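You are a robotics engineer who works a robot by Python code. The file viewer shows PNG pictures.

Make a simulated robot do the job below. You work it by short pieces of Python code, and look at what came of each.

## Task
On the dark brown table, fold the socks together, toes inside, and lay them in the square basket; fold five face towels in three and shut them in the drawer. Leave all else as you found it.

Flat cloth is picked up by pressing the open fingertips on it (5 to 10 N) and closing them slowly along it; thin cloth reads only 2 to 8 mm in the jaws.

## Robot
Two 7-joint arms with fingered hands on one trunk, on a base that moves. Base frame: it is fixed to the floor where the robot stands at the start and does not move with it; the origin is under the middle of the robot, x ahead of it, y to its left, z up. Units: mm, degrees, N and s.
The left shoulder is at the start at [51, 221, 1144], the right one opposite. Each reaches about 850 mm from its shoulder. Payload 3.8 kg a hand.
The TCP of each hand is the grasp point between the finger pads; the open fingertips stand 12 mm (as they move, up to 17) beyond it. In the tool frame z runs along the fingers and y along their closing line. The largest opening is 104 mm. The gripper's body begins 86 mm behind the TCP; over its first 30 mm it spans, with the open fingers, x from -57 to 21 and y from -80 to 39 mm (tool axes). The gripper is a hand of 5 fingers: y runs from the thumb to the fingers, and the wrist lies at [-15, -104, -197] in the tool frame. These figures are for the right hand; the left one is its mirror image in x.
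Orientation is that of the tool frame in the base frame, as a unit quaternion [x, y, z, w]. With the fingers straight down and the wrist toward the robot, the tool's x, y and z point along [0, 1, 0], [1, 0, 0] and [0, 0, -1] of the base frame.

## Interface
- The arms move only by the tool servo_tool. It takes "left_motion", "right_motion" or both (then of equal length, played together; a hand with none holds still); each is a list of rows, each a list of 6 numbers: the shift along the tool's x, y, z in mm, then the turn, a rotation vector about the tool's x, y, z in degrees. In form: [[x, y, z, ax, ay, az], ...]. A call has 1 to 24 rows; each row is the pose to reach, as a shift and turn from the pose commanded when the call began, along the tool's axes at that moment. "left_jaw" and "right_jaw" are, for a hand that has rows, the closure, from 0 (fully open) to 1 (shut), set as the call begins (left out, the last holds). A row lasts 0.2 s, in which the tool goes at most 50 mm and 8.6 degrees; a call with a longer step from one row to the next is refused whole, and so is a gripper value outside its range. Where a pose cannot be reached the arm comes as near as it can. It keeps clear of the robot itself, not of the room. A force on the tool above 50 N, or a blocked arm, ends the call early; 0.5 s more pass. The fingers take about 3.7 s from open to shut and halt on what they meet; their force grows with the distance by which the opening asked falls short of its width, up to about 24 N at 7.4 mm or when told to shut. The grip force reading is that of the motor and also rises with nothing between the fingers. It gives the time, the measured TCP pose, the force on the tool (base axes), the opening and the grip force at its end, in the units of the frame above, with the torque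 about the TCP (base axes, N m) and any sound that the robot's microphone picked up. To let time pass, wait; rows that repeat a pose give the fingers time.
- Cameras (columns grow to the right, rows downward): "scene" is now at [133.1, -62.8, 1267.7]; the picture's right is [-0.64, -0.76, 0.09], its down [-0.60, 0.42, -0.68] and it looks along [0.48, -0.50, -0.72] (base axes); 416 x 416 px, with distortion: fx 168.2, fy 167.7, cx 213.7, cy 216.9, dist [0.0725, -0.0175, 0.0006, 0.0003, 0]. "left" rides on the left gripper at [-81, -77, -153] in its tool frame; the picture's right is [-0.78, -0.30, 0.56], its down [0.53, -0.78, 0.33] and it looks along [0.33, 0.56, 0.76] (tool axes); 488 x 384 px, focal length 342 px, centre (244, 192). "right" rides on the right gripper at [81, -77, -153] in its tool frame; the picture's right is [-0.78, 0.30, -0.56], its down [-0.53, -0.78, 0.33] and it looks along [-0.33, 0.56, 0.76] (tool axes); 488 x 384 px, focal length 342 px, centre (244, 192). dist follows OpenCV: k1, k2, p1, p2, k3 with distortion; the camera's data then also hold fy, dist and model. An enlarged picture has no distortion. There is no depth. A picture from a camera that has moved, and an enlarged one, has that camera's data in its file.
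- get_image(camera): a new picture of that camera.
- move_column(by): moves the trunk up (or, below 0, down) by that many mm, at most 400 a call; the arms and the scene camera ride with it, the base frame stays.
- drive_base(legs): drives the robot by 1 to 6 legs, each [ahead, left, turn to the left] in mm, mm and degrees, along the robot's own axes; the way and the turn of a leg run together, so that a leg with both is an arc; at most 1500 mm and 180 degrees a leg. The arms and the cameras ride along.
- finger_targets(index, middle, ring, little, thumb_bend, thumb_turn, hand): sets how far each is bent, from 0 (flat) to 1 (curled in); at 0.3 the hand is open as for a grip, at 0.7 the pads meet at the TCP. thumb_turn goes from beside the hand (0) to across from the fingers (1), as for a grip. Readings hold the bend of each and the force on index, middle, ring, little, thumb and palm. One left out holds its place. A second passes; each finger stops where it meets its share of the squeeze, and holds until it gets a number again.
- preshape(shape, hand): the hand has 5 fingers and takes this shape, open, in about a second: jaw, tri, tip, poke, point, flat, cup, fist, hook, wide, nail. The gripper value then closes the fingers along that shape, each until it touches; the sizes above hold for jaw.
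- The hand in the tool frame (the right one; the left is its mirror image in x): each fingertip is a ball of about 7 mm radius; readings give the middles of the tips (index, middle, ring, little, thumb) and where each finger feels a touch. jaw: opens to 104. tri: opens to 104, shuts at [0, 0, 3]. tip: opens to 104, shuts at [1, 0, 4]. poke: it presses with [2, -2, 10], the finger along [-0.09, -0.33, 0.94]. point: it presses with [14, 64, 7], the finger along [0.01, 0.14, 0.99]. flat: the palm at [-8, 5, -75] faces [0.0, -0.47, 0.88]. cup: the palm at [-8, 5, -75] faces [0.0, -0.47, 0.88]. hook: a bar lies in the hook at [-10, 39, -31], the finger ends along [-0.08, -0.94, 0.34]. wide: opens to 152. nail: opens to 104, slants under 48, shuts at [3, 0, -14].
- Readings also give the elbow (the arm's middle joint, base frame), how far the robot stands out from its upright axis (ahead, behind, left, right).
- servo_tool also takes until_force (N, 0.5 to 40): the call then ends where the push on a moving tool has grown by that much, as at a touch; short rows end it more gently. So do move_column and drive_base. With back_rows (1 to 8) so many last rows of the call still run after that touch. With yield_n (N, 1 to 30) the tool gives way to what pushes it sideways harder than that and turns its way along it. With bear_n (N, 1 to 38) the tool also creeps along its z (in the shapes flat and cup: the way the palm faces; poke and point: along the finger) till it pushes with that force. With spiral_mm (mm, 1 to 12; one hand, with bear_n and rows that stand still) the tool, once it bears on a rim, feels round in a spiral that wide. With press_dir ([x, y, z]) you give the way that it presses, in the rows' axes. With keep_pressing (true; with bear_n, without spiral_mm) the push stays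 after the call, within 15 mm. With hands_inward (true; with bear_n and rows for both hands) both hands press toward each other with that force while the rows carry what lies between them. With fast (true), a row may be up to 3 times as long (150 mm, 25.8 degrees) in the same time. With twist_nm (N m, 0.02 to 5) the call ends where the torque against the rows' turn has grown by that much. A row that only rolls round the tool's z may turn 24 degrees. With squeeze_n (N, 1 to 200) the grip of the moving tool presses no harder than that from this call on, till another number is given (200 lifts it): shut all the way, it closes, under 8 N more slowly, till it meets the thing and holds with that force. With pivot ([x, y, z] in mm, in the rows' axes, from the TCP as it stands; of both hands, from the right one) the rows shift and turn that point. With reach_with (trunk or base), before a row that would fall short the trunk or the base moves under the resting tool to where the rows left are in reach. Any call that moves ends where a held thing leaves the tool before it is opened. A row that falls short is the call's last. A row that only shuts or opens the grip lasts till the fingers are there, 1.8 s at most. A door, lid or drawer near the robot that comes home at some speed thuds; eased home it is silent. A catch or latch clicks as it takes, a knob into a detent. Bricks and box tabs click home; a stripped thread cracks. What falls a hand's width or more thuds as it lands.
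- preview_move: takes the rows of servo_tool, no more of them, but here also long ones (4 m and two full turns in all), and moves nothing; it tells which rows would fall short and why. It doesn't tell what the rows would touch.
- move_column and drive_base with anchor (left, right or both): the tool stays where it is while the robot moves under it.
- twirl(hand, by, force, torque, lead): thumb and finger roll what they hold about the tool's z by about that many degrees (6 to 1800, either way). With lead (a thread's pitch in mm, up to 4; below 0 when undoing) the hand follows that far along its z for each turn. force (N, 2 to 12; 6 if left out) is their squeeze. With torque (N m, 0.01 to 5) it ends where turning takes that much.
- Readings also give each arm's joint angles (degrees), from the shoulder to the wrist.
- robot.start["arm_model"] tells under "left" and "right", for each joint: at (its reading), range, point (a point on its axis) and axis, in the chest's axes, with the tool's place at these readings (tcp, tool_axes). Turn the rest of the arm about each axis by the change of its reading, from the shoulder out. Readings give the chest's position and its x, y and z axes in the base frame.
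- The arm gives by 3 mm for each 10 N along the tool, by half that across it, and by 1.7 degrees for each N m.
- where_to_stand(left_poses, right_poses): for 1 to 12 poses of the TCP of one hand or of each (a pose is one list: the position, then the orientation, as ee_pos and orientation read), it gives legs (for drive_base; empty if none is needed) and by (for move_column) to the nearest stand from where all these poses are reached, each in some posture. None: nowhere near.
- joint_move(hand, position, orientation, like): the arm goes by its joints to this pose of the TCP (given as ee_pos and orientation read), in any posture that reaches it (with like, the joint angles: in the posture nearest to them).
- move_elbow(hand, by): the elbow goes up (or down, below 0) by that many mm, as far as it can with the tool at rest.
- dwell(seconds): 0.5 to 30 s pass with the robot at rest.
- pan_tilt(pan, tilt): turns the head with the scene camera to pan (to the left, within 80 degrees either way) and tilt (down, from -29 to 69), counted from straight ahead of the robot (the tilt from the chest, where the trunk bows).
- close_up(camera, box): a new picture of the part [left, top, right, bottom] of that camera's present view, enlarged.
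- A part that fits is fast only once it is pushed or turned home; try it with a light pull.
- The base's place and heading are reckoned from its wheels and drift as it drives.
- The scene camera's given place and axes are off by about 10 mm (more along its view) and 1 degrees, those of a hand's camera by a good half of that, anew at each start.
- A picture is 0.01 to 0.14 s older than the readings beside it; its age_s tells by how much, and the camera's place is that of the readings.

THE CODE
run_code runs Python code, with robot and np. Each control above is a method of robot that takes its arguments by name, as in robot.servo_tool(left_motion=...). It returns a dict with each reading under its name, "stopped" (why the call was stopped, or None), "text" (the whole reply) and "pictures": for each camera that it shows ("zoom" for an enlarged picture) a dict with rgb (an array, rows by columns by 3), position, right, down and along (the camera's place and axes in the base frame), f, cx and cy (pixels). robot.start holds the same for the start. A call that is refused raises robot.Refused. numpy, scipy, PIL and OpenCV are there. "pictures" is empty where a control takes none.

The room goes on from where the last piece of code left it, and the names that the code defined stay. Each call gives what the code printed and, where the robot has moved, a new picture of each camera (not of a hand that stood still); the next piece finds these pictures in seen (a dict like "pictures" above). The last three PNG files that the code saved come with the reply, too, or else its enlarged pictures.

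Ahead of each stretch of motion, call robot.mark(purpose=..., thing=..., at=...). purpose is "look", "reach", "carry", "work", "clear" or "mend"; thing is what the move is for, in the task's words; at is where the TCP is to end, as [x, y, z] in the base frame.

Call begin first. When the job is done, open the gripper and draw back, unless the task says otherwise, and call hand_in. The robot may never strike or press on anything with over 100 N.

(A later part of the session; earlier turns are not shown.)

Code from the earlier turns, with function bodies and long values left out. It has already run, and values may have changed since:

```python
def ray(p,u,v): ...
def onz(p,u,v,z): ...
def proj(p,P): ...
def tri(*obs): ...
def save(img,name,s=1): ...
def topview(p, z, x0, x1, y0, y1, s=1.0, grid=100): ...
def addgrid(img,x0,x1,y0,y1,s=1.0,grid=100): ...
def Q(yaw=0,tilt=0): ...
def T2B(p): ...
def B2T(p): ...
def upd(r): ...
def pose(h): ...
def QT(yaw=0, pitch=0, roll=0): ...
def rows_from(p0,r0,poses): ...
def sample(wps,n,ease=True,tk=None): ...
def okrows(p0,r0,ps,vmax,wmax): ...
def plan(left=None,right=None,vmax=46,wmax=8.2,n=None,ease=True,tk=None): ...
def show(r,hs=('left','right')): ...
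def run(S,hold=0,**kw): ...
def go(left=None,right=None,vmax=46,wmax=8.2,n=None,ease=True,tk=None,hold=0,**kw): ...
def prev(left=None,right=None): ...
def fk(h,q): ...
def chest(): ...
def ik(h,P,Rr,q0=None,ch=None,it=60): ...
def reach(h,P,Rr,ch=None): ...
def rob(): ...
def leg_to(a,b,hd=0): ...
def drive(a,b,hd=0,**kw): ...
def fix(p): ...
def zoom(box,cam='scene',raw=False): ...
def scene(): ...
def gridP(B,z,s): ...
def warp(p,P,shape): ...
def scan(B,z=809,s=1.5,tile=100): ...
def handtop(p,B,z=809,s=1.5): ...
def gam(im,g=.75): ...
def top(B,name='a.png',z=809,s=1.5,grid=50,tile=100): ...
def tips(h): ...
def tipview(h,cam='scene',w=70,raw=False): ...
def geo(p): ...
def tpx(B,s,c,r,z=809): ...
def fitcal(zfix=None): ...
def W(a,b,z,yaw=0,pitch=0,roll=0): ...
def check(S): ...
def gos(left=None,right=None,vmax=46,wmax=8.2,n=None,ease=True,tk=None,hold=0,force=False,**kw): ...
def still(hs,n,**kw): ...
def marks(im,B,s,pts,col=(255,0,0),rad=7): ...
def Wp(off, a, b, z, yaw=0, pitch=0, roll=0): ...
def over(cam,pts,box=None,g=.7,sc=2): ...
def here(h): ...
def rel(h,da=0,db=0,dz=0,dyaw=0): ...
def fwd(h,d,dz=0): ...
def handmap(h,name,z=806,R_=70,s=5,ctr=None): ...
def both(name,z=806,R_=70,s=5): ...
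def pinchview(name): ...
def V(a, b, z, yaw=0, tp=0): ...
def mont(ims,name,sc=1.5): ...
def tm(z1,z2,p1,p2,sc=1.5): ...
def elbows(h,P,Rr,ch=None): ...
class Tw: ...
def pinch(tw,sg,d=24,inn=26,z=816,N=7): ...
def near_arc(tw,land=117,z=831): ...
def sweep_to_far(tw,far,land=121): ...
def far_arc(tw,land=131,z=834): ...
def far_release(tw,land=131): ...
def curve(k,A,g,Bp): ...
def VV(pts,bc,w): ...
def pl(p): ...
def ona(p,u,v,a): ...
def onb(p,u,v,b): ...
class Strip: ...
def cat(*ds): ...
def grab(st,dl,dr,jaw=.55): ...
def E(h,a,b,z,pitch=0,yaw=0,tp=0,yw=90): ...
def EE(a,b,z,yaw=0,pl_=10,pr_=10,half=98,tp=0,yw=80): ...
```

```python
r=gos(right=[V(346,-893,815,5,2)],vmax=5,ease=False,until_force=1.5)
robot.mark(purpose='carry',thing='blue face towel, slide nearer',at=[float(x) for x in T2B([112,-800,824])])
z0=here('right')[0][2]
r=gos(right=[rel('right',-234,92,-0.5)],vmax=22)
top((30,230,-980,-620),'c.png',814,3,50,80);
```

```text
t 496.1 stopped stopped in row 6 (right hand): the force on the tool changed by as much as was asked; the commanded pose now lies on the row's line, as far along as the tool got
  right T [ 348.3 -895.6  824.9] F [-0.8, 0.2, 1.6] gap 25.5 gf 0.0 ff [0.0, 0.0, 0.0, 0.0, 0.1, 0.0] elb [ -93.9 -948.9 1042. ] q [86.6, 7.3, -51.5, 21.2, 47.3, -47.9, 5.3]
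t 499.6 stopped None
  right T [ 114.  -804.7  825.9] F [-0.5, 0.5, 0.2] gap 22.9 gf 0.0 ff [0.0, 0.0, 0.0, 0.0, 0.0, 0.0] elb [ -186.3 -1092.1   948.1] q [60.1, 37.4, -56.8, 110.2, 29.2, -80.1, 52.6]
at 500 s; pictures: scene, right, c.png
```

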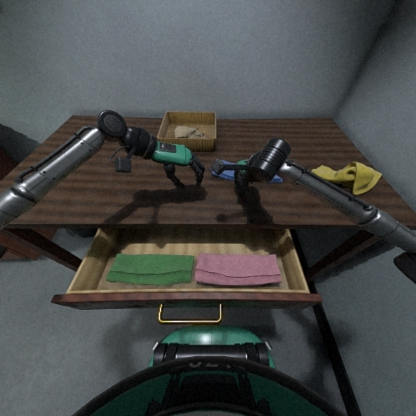

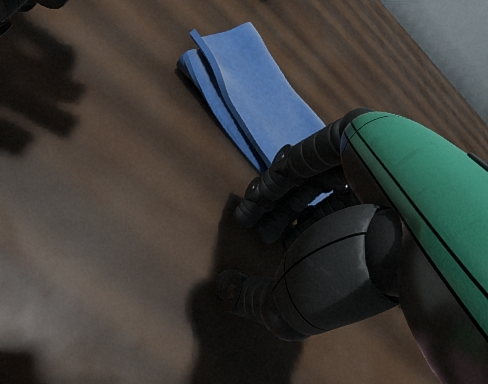

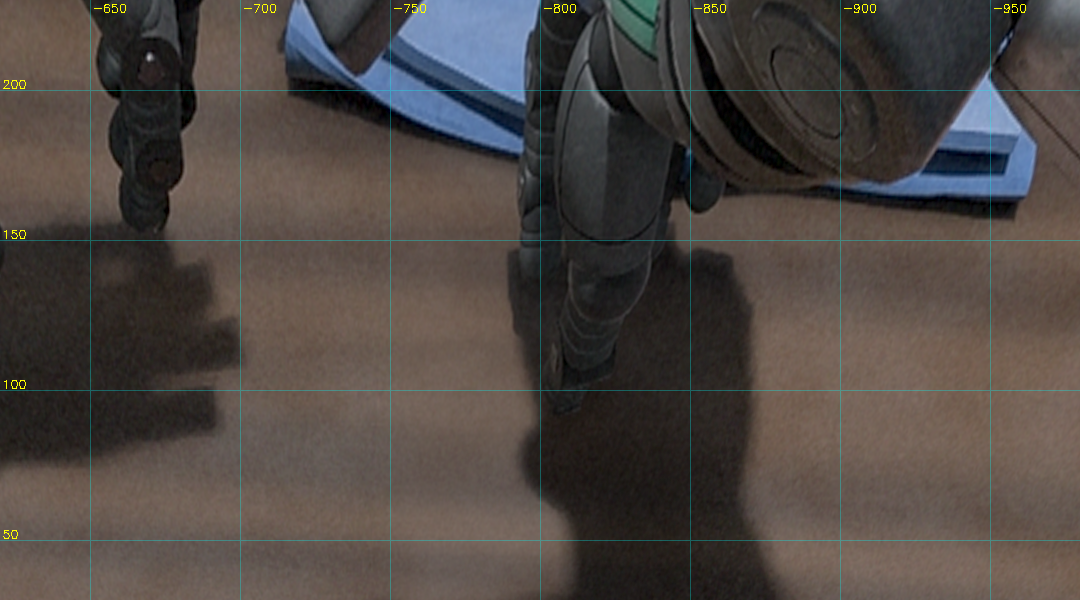

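```python
for yw,tp in((80,3),(75,6),(70,8),(70,14),(60,10)):
    print(yw,tp,[ (round(e),q.round().tolist()) for q,e,el in (ik('left',*E('left',256,-742,818,15,-9,tp,yw),None,None,150),ik('right',*E('right',212,-952,818,15,-9,tp,yw),None,None,150))])
top((120,340,-1000,-680),'c.png',814,3,50,80);
```

```text
80 3 [(25, [84.0, 1.0, -54.0, 22.0, 102.0, -67.0, -85.0]), (0, [71.0, 37.0, -48.0, 50.0, 107.0, -71.0, -77.0])]
75 6 [(12, [84.0, -1.0, -50.0, 18.0, 99.0, -65.0, -86.0]), (0, [67.0, 42.0, -48.0, 60.0, 107.0, -63.0, -73.0])]
70 8 [(0, [81.0, 1.0, -48.0, 25.0, 96.0, -61.0, -81.0]), (0, [64.0, 46.0, -49.0, 68.0, 107.0, -55.0, -67.0])]
70 14 [(0, [75.0, 7.0, -48.0, 39.0, 94.0, -55.0, -79.0]), (0, [62.0, 49.0, -50.0, 73.0, 109.0, -48.0, -71.0])]
60 10 [(0, [72.0, 10.0, -50.0, 48.0, 88.0, -49.0, -62.0]), (0, [61.0, 52.0, -52.0, 78.0, 102.0, -41.0, -55.0])]
at 500 s; pictures: c.png
```

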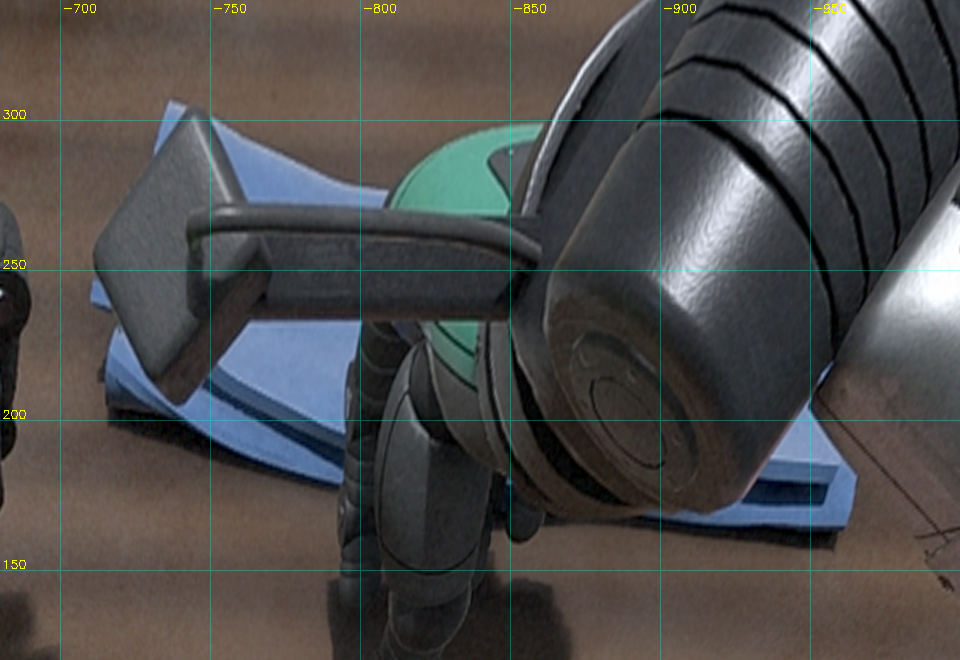

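```python
robot.mark(purpose='reach',thing='blue face towel',at=[float(x) for x in T2B([205,-955,820])])
r=gos(left=[E('left',180,-690,862,14,-6,5,74),E('left',250,-738,843,15,-10,9,68)],right=[E('right',135,-850,858,6,-3,3,30),E('right',205,-955,845,15,-10,4,80)],left_jaw=.66,right_jaw=.66)
both('b.png',808,80,4.5)
pinchview('a.png')
```

```text
t 502.9 stopped None
  left T [ 249.5 -738.   843.2] F [0.0, 0.7, 0.2] gap 36.8 gf 0.0 ff [0.0, 0.0, 0.0, 0.0, 0.1, 0.0] elb [-103.7 -476.1  999. ] q [77.6, 7.5, -48.2, 40.0, 92.5, -60.1, -71.4]
  right T [ 205.1 -954.   845.9] F [-0.5, 0.7, 0.1] gap 32.8 gf 0.0 ff [0.0, 0.0, 0.0, 0.0, 0.1, 0.0] elb [ -173.6 -1108.8   991.2] q [68.9, 40.7, -43.8, 58.8, 104.3, -71.1, -71.6]
at 503 s; pictures: scene, right, left, b.png, a.png
```

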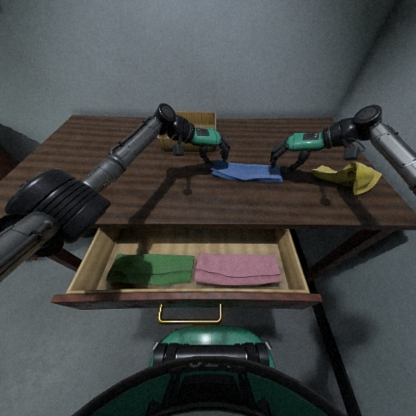

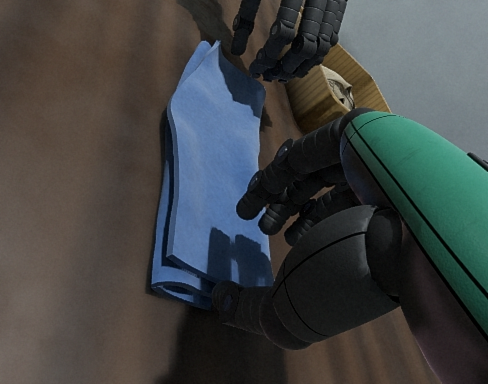

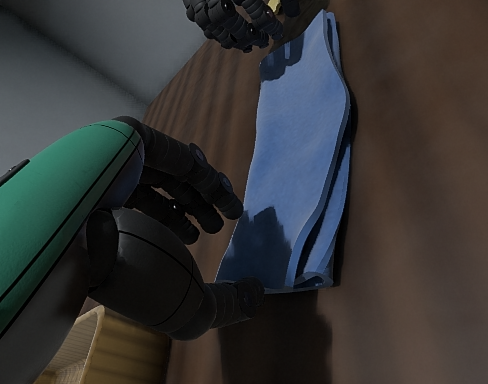

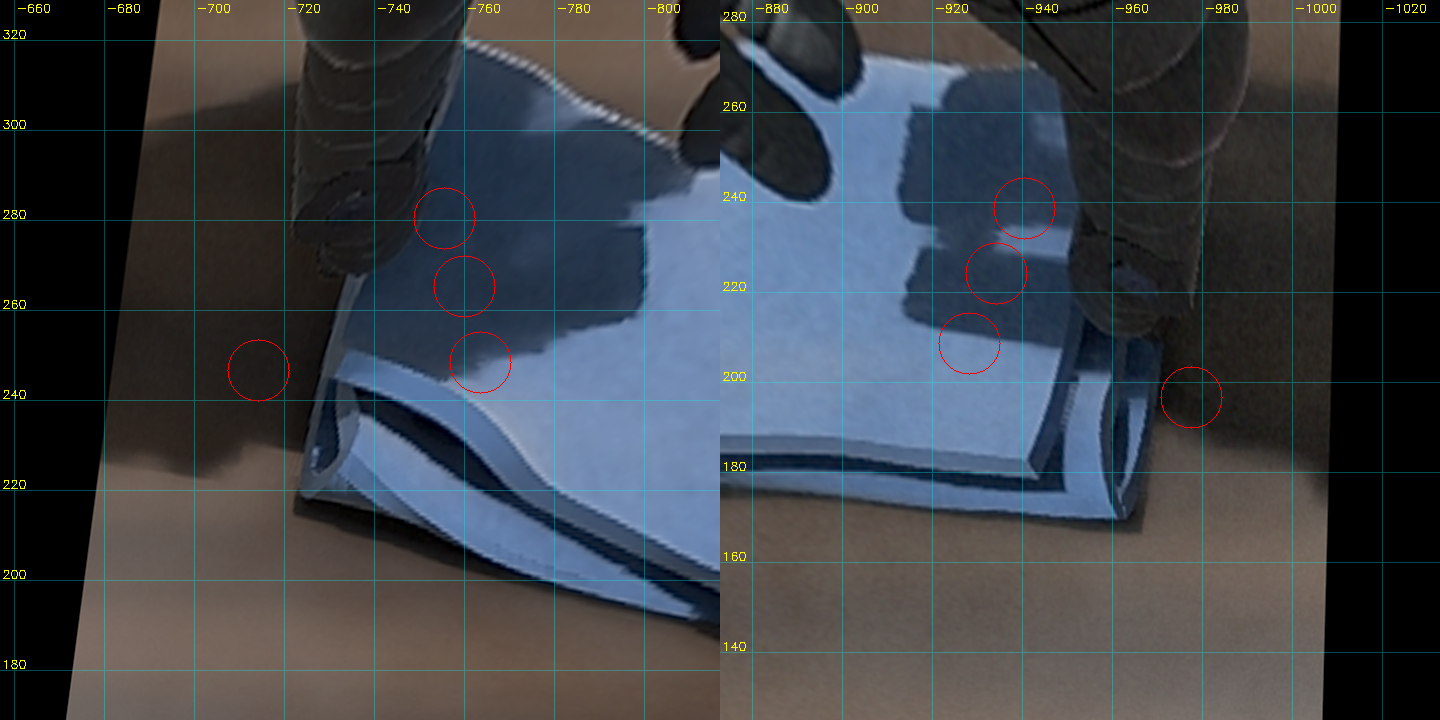

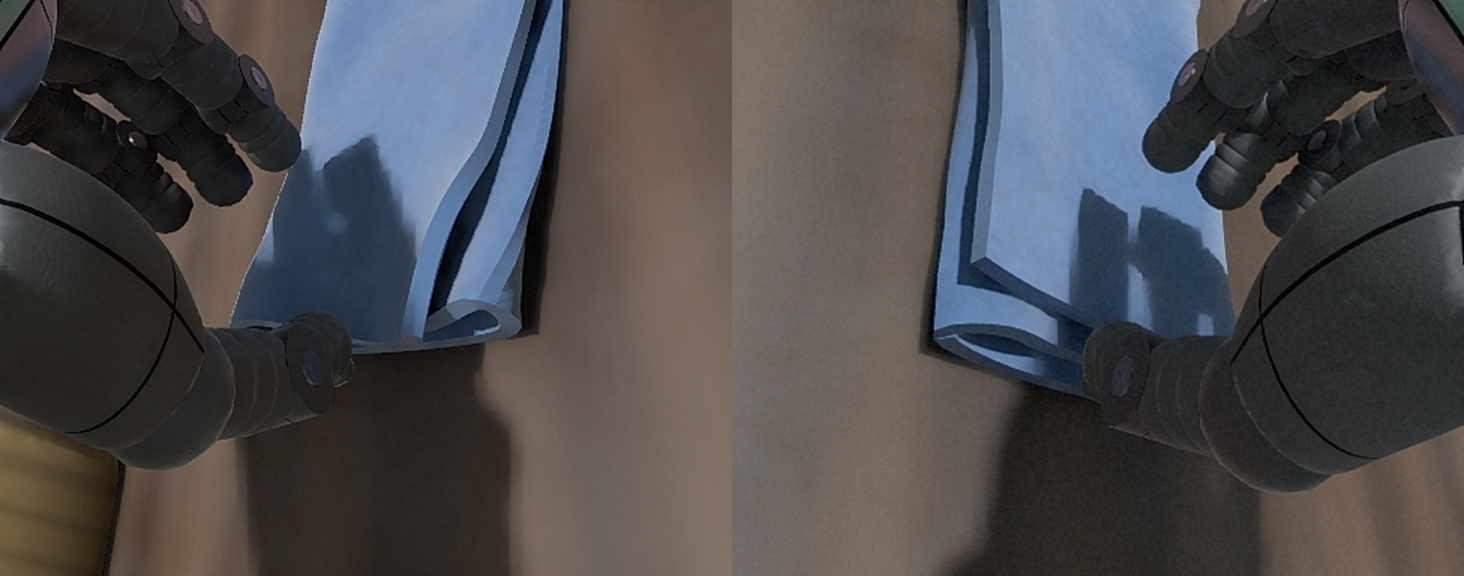

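```python
r=gos(left=[E('left',259,-744,832,15,-10,10,67),E('left',259,-744,820,15,-10,10,67)],right=[E('right',214,-957,833,15,-10,4,80),E('right',214,-957,820,15,-10,4,80)],vmax=9)
r=still(['left','right'],4,bear_n=4)
pinchview('a.png')
r=gos(left=[fwd('left',16)],right=[fwd('right',16)],n=7,ease=False,hold=2,bear_n=4,left_jaw=1.0,right_jaw=1.0)
robot.mark(purpose='carry',thing='blue face towel into the drawer',at=[float(x) for x in T2B([-85,-622,705])])
r=gos(left=[rel('left',-8,2,32)],right=[rel('right',-8,0,32)],vmax=10)
pinchview('b.png')
save(gam(zoom([195,125,305,205])['rgb'],.6),'c.png',2)
```

```text
t 505.0 stopped None
  left T [ 259.6 -743.5  821.9] F [0.4, 1.2, 3.3] gap 36.5 gf 0.0 ff [0.0, 0.1, 0.0, 0.0, 0.3, 0.0] elb [-102.8 -495.2 1000. ] q [77.8, 3.7, -46.8, 32.3, 93.0, -57.6, -77.3]
  right T [ 213.3 -957.3  819.6] F [-0.5, 0.4, 2.3] gap 36.5 gf 0.0 ff [0.0, 0.0, 0.0, 0.0, 2.4, 0.0] elb [ -165.2 -1094.8   984.9] q [68.8, 37.3, -43.5, 51.7, 104.3, -71.1, -76.9]
t 506.3 stopped None
  left T [ 259.8 -743.6  822.5] F [0.6, 1.1, 4.6] gap 35.7 gf 0.0 ff [0.0, 0.0, 0.0, 0.0, 2.2, 0.0] elb [-102.5 -495.3 1001. ] q [77.9, 3.6, -46.8, 32.1, 93.1, -57.6, -77.4]
  right T [ 213.3 -957.4  820. ] F [-0.9, 1.1, 2.5] gap 34.8 gf 0.1 ff [0.0, 0.1, 0.0, 0.0, 2.1, 0.0] elb [ -165.3 -1095.    986. ] q [68.9, 37.3, -43.5, 51.6, 104.2, -71.2, -76.9]
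t 508.6 stopped None
  left T [ 262.3 -760.2  821.9] F [-1.0, 1.0, 3.5] gap 0.0 gf 23.9 ff [0.1, 0.0, 0.0, 0.0, 0.1, 0.0] elb [ -99.4 -516.  1012.2] q [80.0, -0.5, -46.0, 25.4, 93.3, -56.9, -80.1]
  right T [ 218.7 -941.8  820.1] F [-1.0, 0.3, 4.0] gap 0.0 gf 24.4 ff [0.0, 0.1, 0.0, 0.0, 0.0, 0.1] elb [ -159.9 -1087.7   985. ] q [69.4, 35.5, -43.8, 51.2, 103.2, -70.2, -76.0]
t 510.0 stopped None
  left T [ 254.2 -757.3  851.6] F [0.0, 0.5, -0.1] gap 0.0 gf 24.2 ff [0.1, 0.0, 0.1, 0.0, 0.1, 0.0] elb [-102.4 -487.2 1001.1] q [78.0, 5.4, -47.5, 39.8, 90.3, -57.9, -69.8]
  right T [ 211.4 -942.1  850.2] F [-0.7, 0.8, 0.2] gap 0.0 gf 24.9 ff [0.0, 0.1, 0.0, 0.1, 0.0, 0.0] elb [ -167.3 -1100.1   989.7] q [69.6, 38.6, -42.9, 57.8, 102.8, -71.3, -70.7]
at 510 s; pictures: scene, right, left, a.png, b.png, c.png
```

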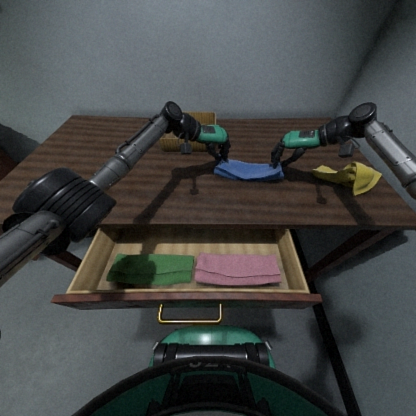

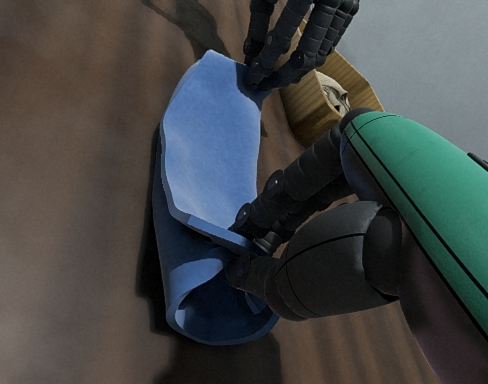

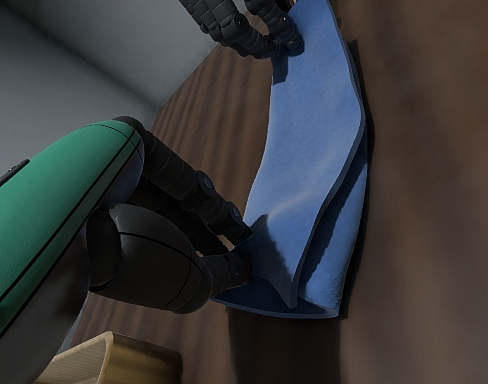

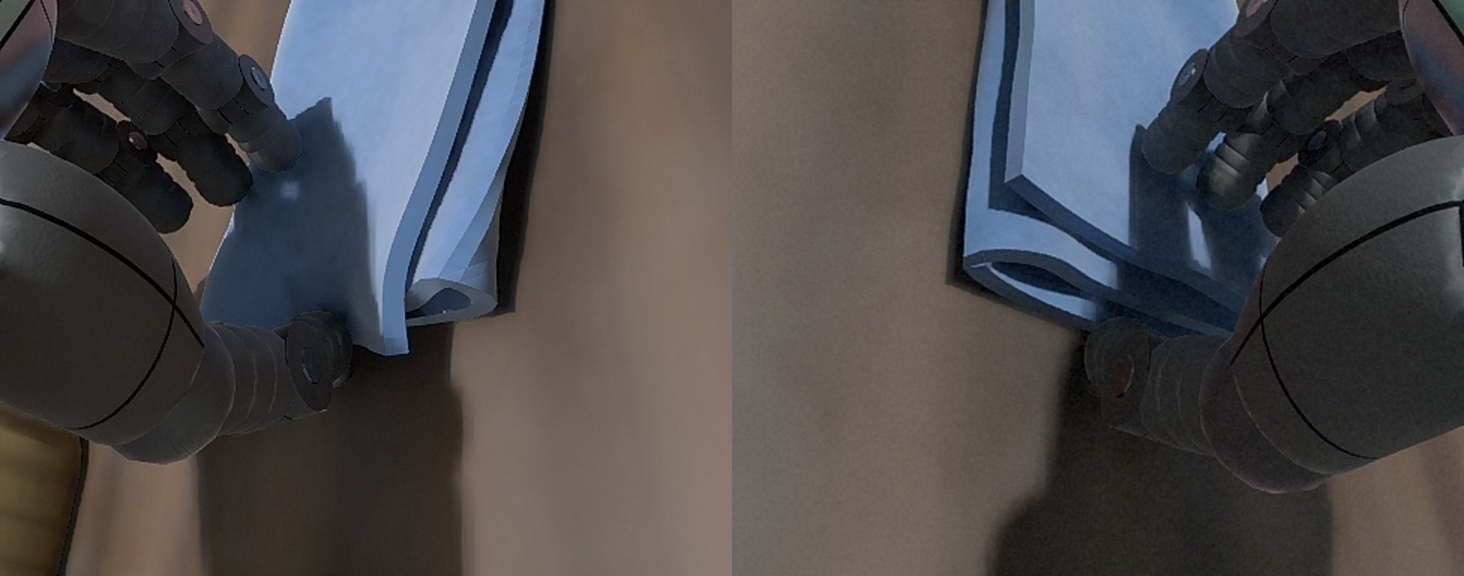

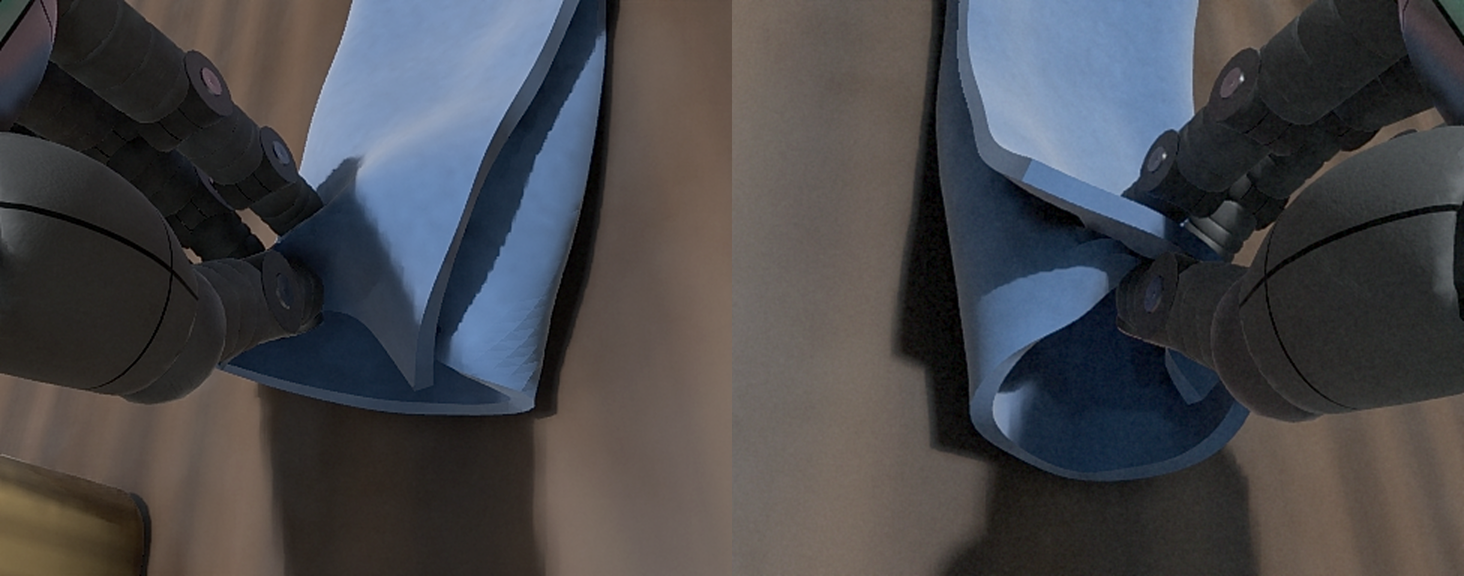

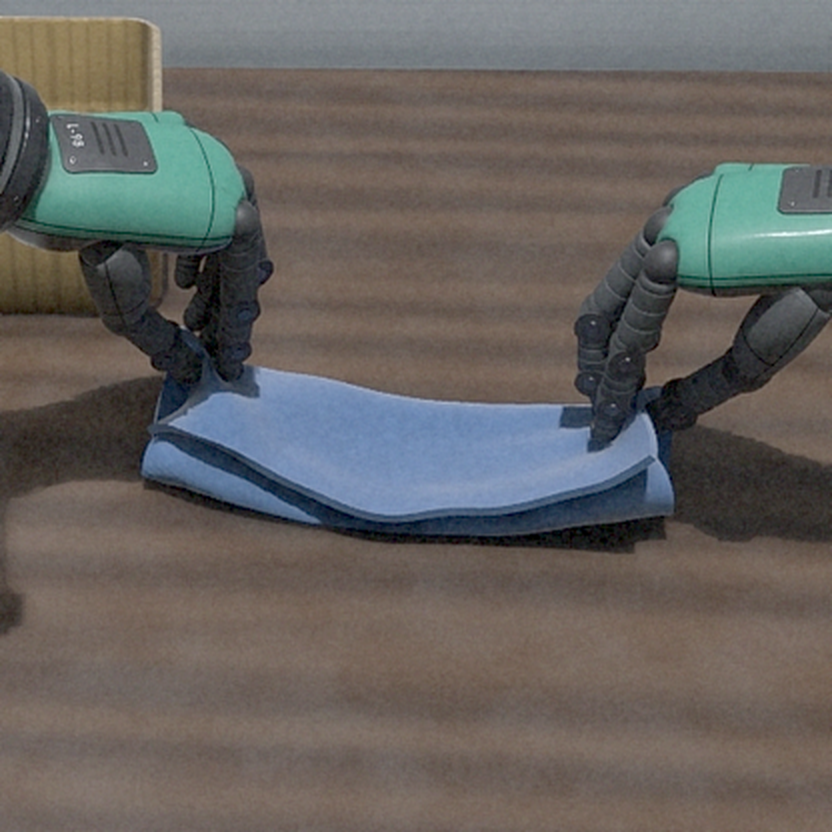

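```python
save(gam(zoom([200,200,370,335],'left')['rgb'],.45),'a.png',2)
save(gam(zoom([140,20,300,150],'right')['rgb'],.5),'b.png',2)
save(gam(zoom([205,150,245,190])['rgb'],.5),'c.png',2)
```

```text
at 510 s; pictures: a.png, b.png, c.png
```

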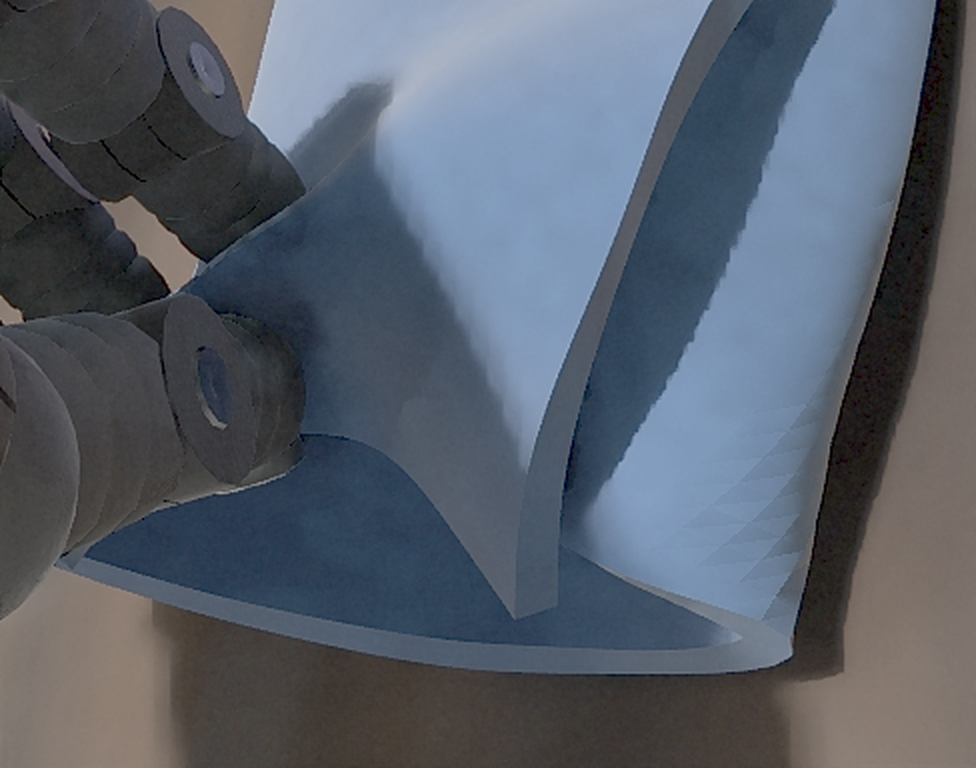

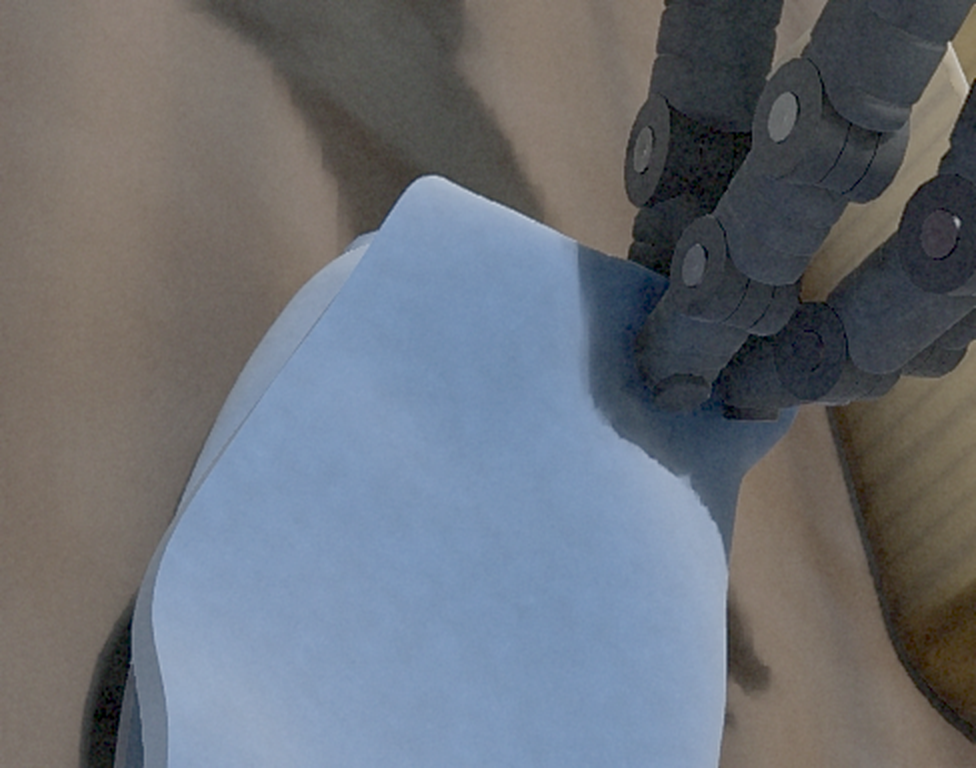

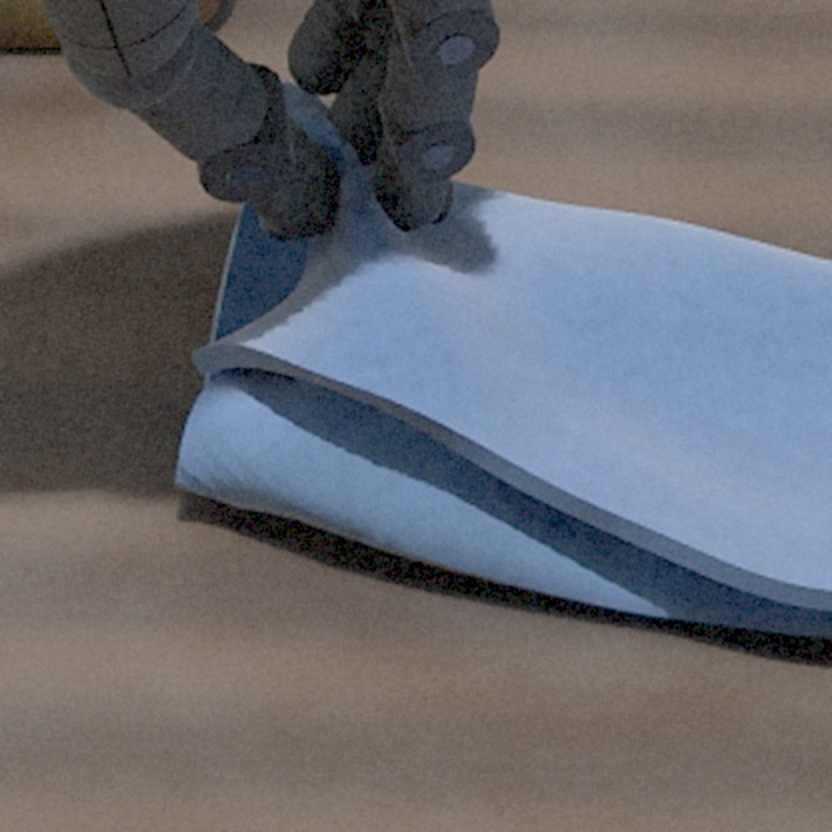

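```python
def EE2(a,b,z,yaw,pl_,pr_,half,ywl,tpl,ywr=80,tpr=0):
    y=np.radians(yaw);u=np.array([-np.sin(y),np.cos(y)])*half
    return dict(left=[E('left',a+u[0],b+u[1],z,pl_,yaw,tpl,ywl)],right=[E('right',a-u[0],b-u[1],z,pr_,yaw,tpr,ywr)])
w=cat(EE2(205,-820,885,-11,14,14,95,68,8,80,3),EE2(70,-640,895,-4,6,10,95,72,3,78,2))
r=gos(**w,vmax=24,wmax=5)
pinchview('b.png')
save(gam(zoom([130,140,260,260])['rgb'],.6),'c.png',2)
```

```text
t 513.8 stopped None
  left T [  77.1 -545.8  894.9] F [-0.1, 0.2, -0.1] gap 0.0 gf 24.5 ff [0.0, 0.1, 0.0, 0.0, 0.0, 0.0] elb [-226.4 -263.3  995.1] q [59.8, 55.2, -40.9, 102.4, 97.0, -71.3, -42.8]
  right T [  63.6 -734.4  894.6] F [-0.7, 0.9, -0.2] gap 0.0 gf 24.3 ff [0.1, 0.0, 0.0, 0.1, 0.0, 0.0] elb [ -177.2 -1106.6   979.1] q [66.8, 40.6, -53.2, 106.1, 83.5, -63.0, -23.1]
at 514 s; pictures: scene, right, left, b.png, c.png
```

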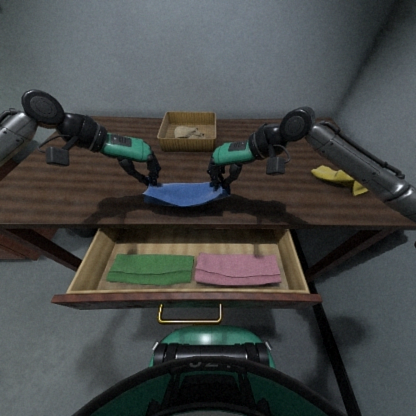

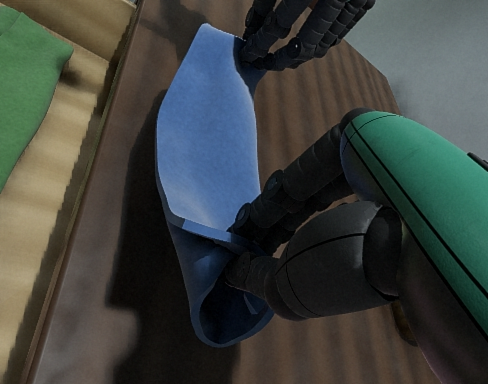

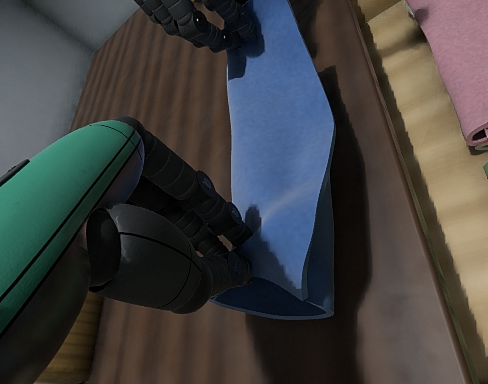

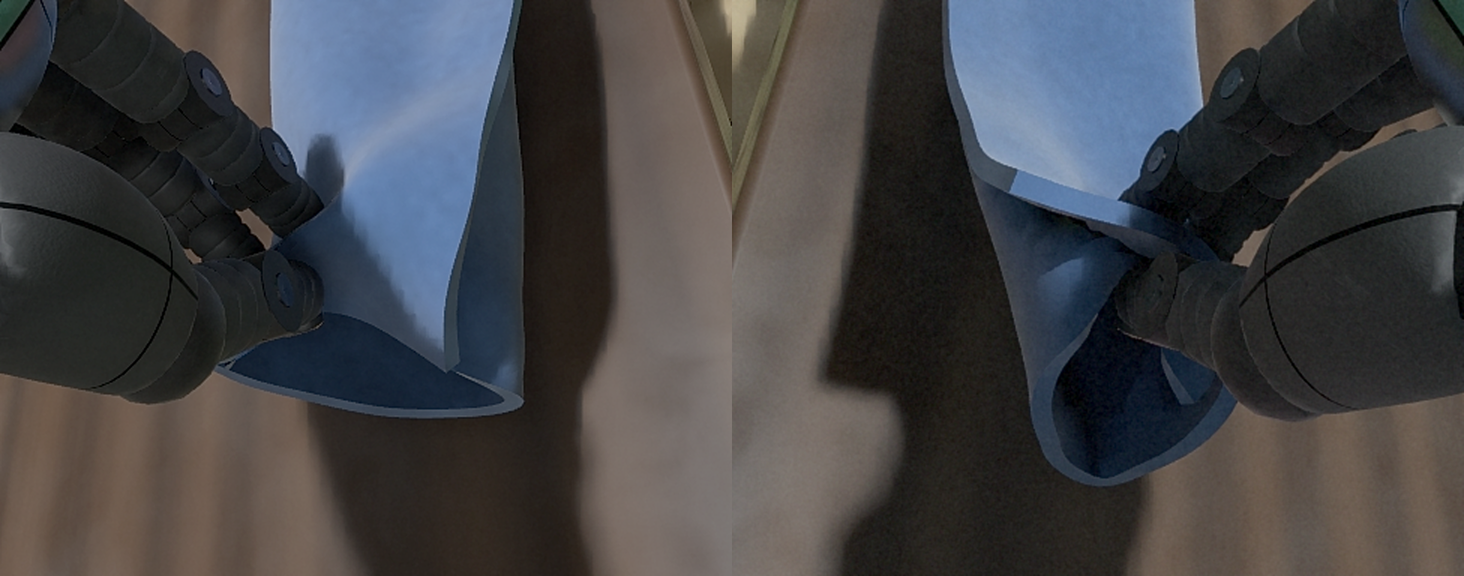

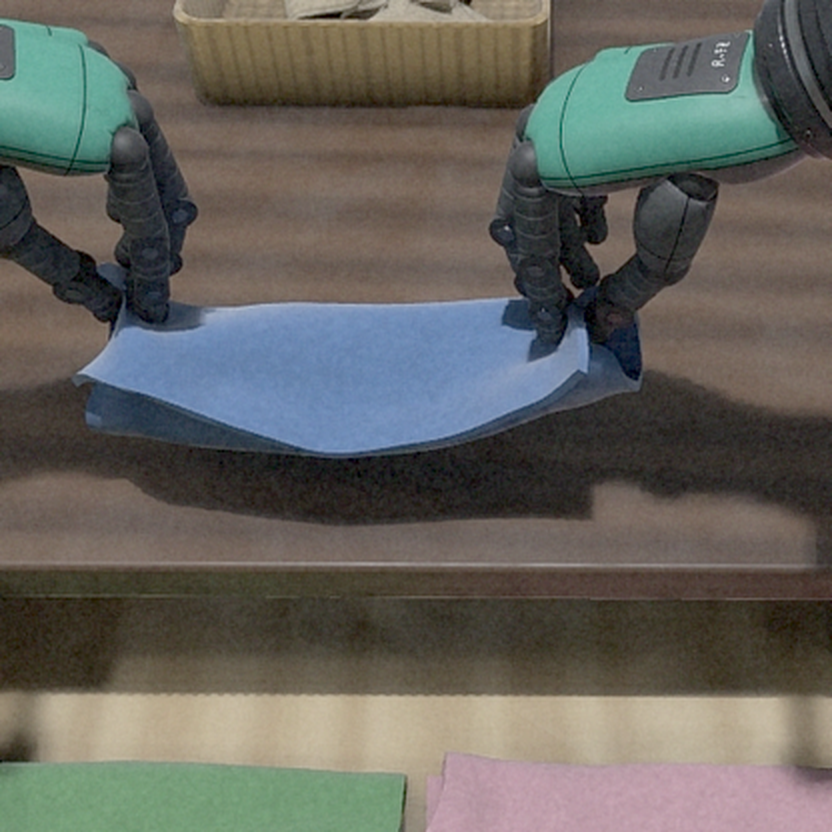

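```python
w=cat(EE2(-45,-555,885,-3,0,7,95,75,1,78,1),EE2(-83,-527,820,-2,-6,5,95,78,0,80,0),EE2(-84,-526,765,-2,-8,5,95,78,0,80,0))
r=gos(**w,vmax=24,wmax=5)
r=gos(**EE2(-84,-526,707,-2,-9,5,95.5,78,0,80,0),vmax=10)
pinchview('b.png')
save(gam(zoom([90,215,220,315])['rgb'],.6),'a.png',2)
```

```text
t 517.9 stopped None
  left T [ -81.8 -431.3  763.8] F [-0.3, -0.9, 0.1] gap 0.0 gf 24.6 ff [0.0, 0.1, 0.0, 0.1, 0.1, 0.1] elb [-348.4 -199.5 1085. ] q [31.2, 89.5, -42.6, 122.5, 102.2, -52.5, -56.8]
  right T [ -88.  -621.4  765.1] F [-0.5, 2.0, 0.0] gap 0.0 gf 23.6 ff [0.1, 0.1, 0.0, 0.0, 0.1, 0.0] elb [ -184.9 -1058.8   922. ] q [57.9, 30.7, -74.5, 117.8, 53.2, -56.8, 0.7]
t 520.0 stopped None
  left T [ -79.8 -430.4  707.8] F [-0.1, -1.1, 1.2] gap 0.0 gf 24.0 ff [0.0, 0.1, 0.0, 0.1, 0.1, 0.0] elb [-339.3 -204.4 1046.1] q [28.4, 81.9, -45.5, 116.6, 94.9, -51.4, -58.1]
  right T [ -87.6 -621.6  708. ] F [-0.5, 2.6, 1.0] gap 0.0 gf 24.0 ff [0.0, 0.1, 0.1, 0.1, 0.0, 0.0] elb [ -199.8 -1055.9   905. ] q [53.2, 30.3, -77.5, 111.8, 49.3, -50.0, -3.0]
at 520 s; pictures: scene, right, left, b.png, a.png
```

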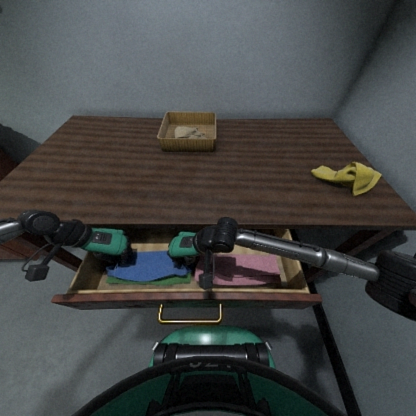

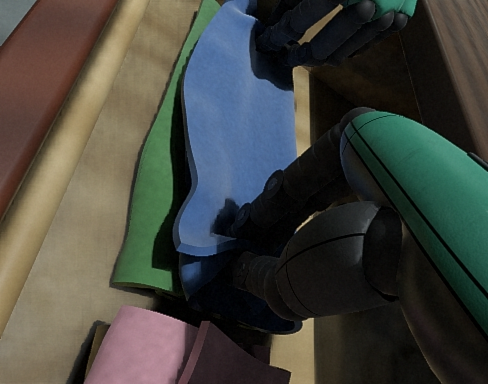

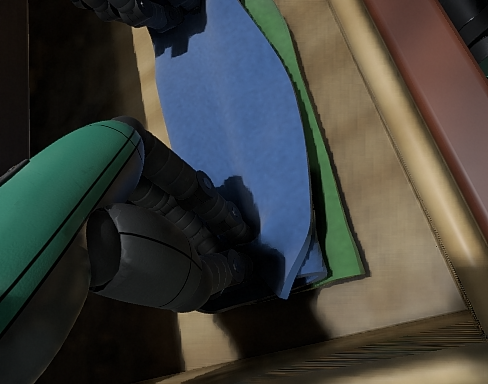

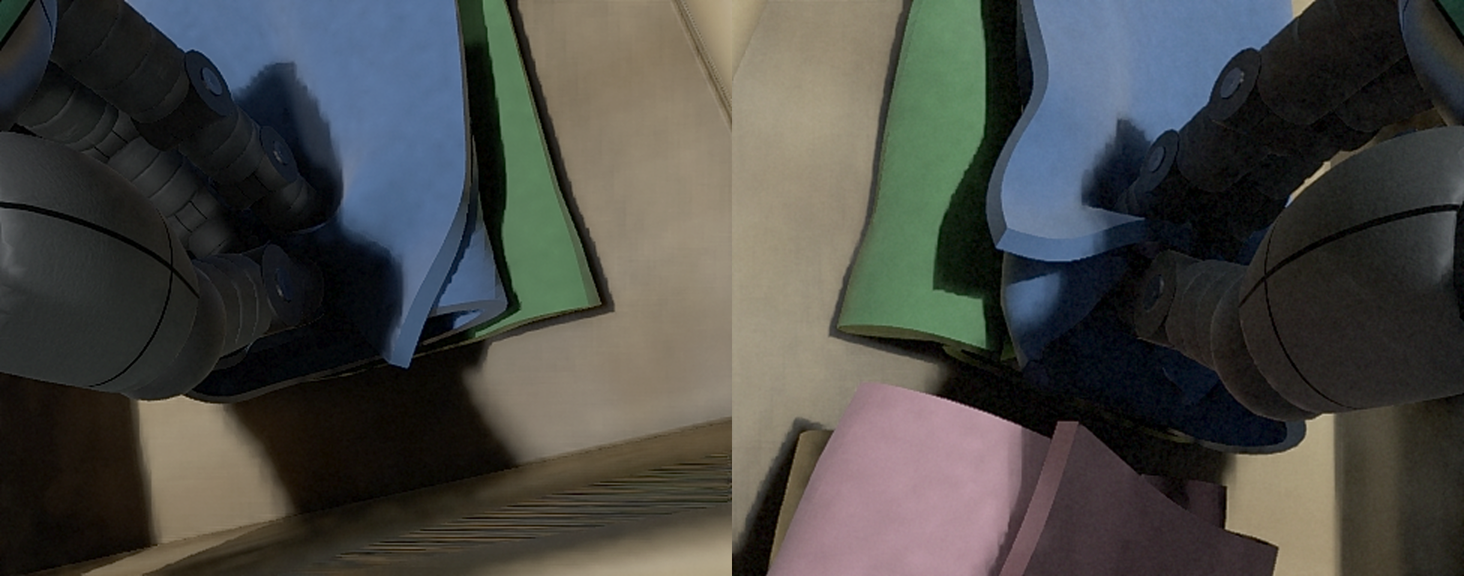

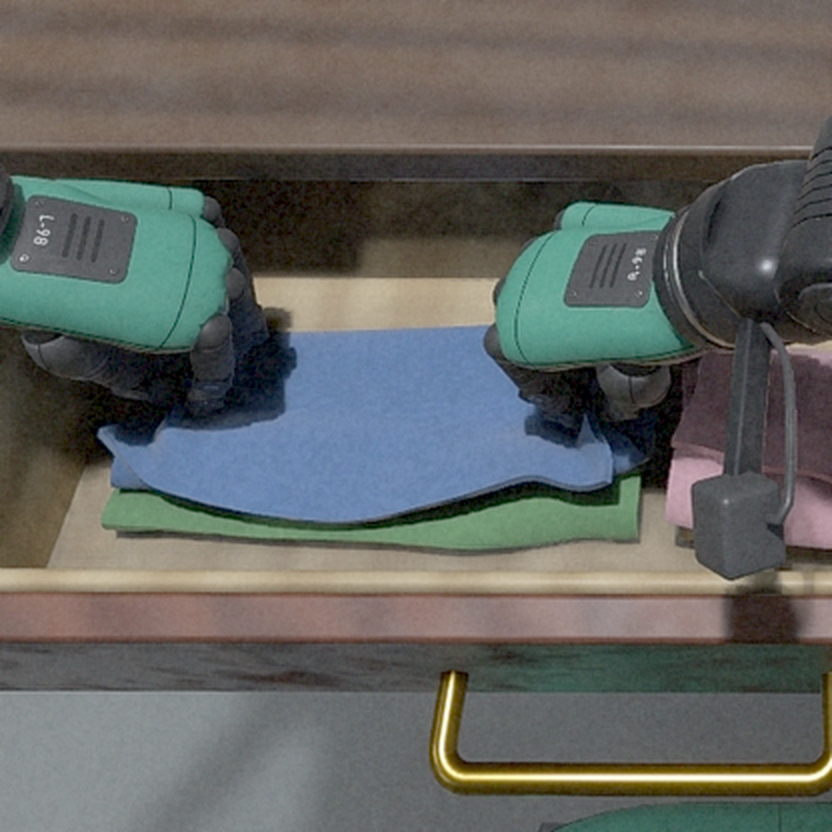

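```python
robot.mark(purpose='clear',thing='blue face towel',at=[float(x) for x in T2B([-88,-640,780])])
r=gos(**EE2(-84,-526,714,-2,-9,5,95.5,78,0,80,0),n=4,ease=False,hold=2,left_jaw=.68,right_jaw=.66)
r=gos(right=[E('right',-88,-636,722,4,-2,0,80),E('right',-88,-648,738,3,-2,0,80),E('right',-88,-650,775,2,-2,0,80)],
      left=[E('left',-81,-419,724,-14,-2,0,78),E('left',-81,-411,742,-15,-2,0,78),E('left',-81,-414,778,-10,-2,0,78)],vmax=12,left_jaw=.66,right_jaw=.6)
pinchview('b.png')
save(gam(zoom([90,215,220,315])['rgb'],.6),'a.png',2)
save(gam(zoom([300,145,390,210])['rgb'],.7),'c.png',2)
```

```text
t 521.8 stopped None
  left T [ -80.4 -429.6  713.4] F [0.0, 0.5, 0.3] gap 33.9 gf 0.0 ff [0.0, 0.0, 0.0, 0.1, 0.1, 0.1] elb [-341.6 -203.2 1053. ] q [28.3, 83.4, -45.2, 117.8, 95.2, -50.5, -57.3]
  right T [ -87.2 -622.1  713.8] F [-1.0, 0.5, 0.0] gap 36.2 gf 0.0 ff [0.0, 0.0, 0.1, 0.1, 0.0, 0.1] elb [ -198.7 -1056.6   906.9] q [53.6, 30.3, -77.2, 112.5, 49.5, -50.8, -2.6]
t 524.4 stopped None
  left T [ -81.1 -414.   778.3] F [-0.1, 0.5, 0.2] gap 35.1 gf 0.1 ff [0.1, 0.1, 0.0, 0.0, 0.0, 0.1] elb [-352.9 -198.2 1098.1] q [32.1, 91.9, -41.3, 122.4, 104.0, -55.1, -57.4]
  right T [ -88.2 -649.4  774.9] F [-0.9, 0.5, 0.1] gap 40.9 gf 0.0 ff [0.0, 0.0, 0.0, 0.0, 0.1, 0.0] elb [ -189.3 -1077.3   932.1] q [58.5, 34.7, -72.9, 121.5, 55.3, -59.7, 0.3]
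at 524 s; pictures: scene, right, left, b.png, a.png, c.png
```

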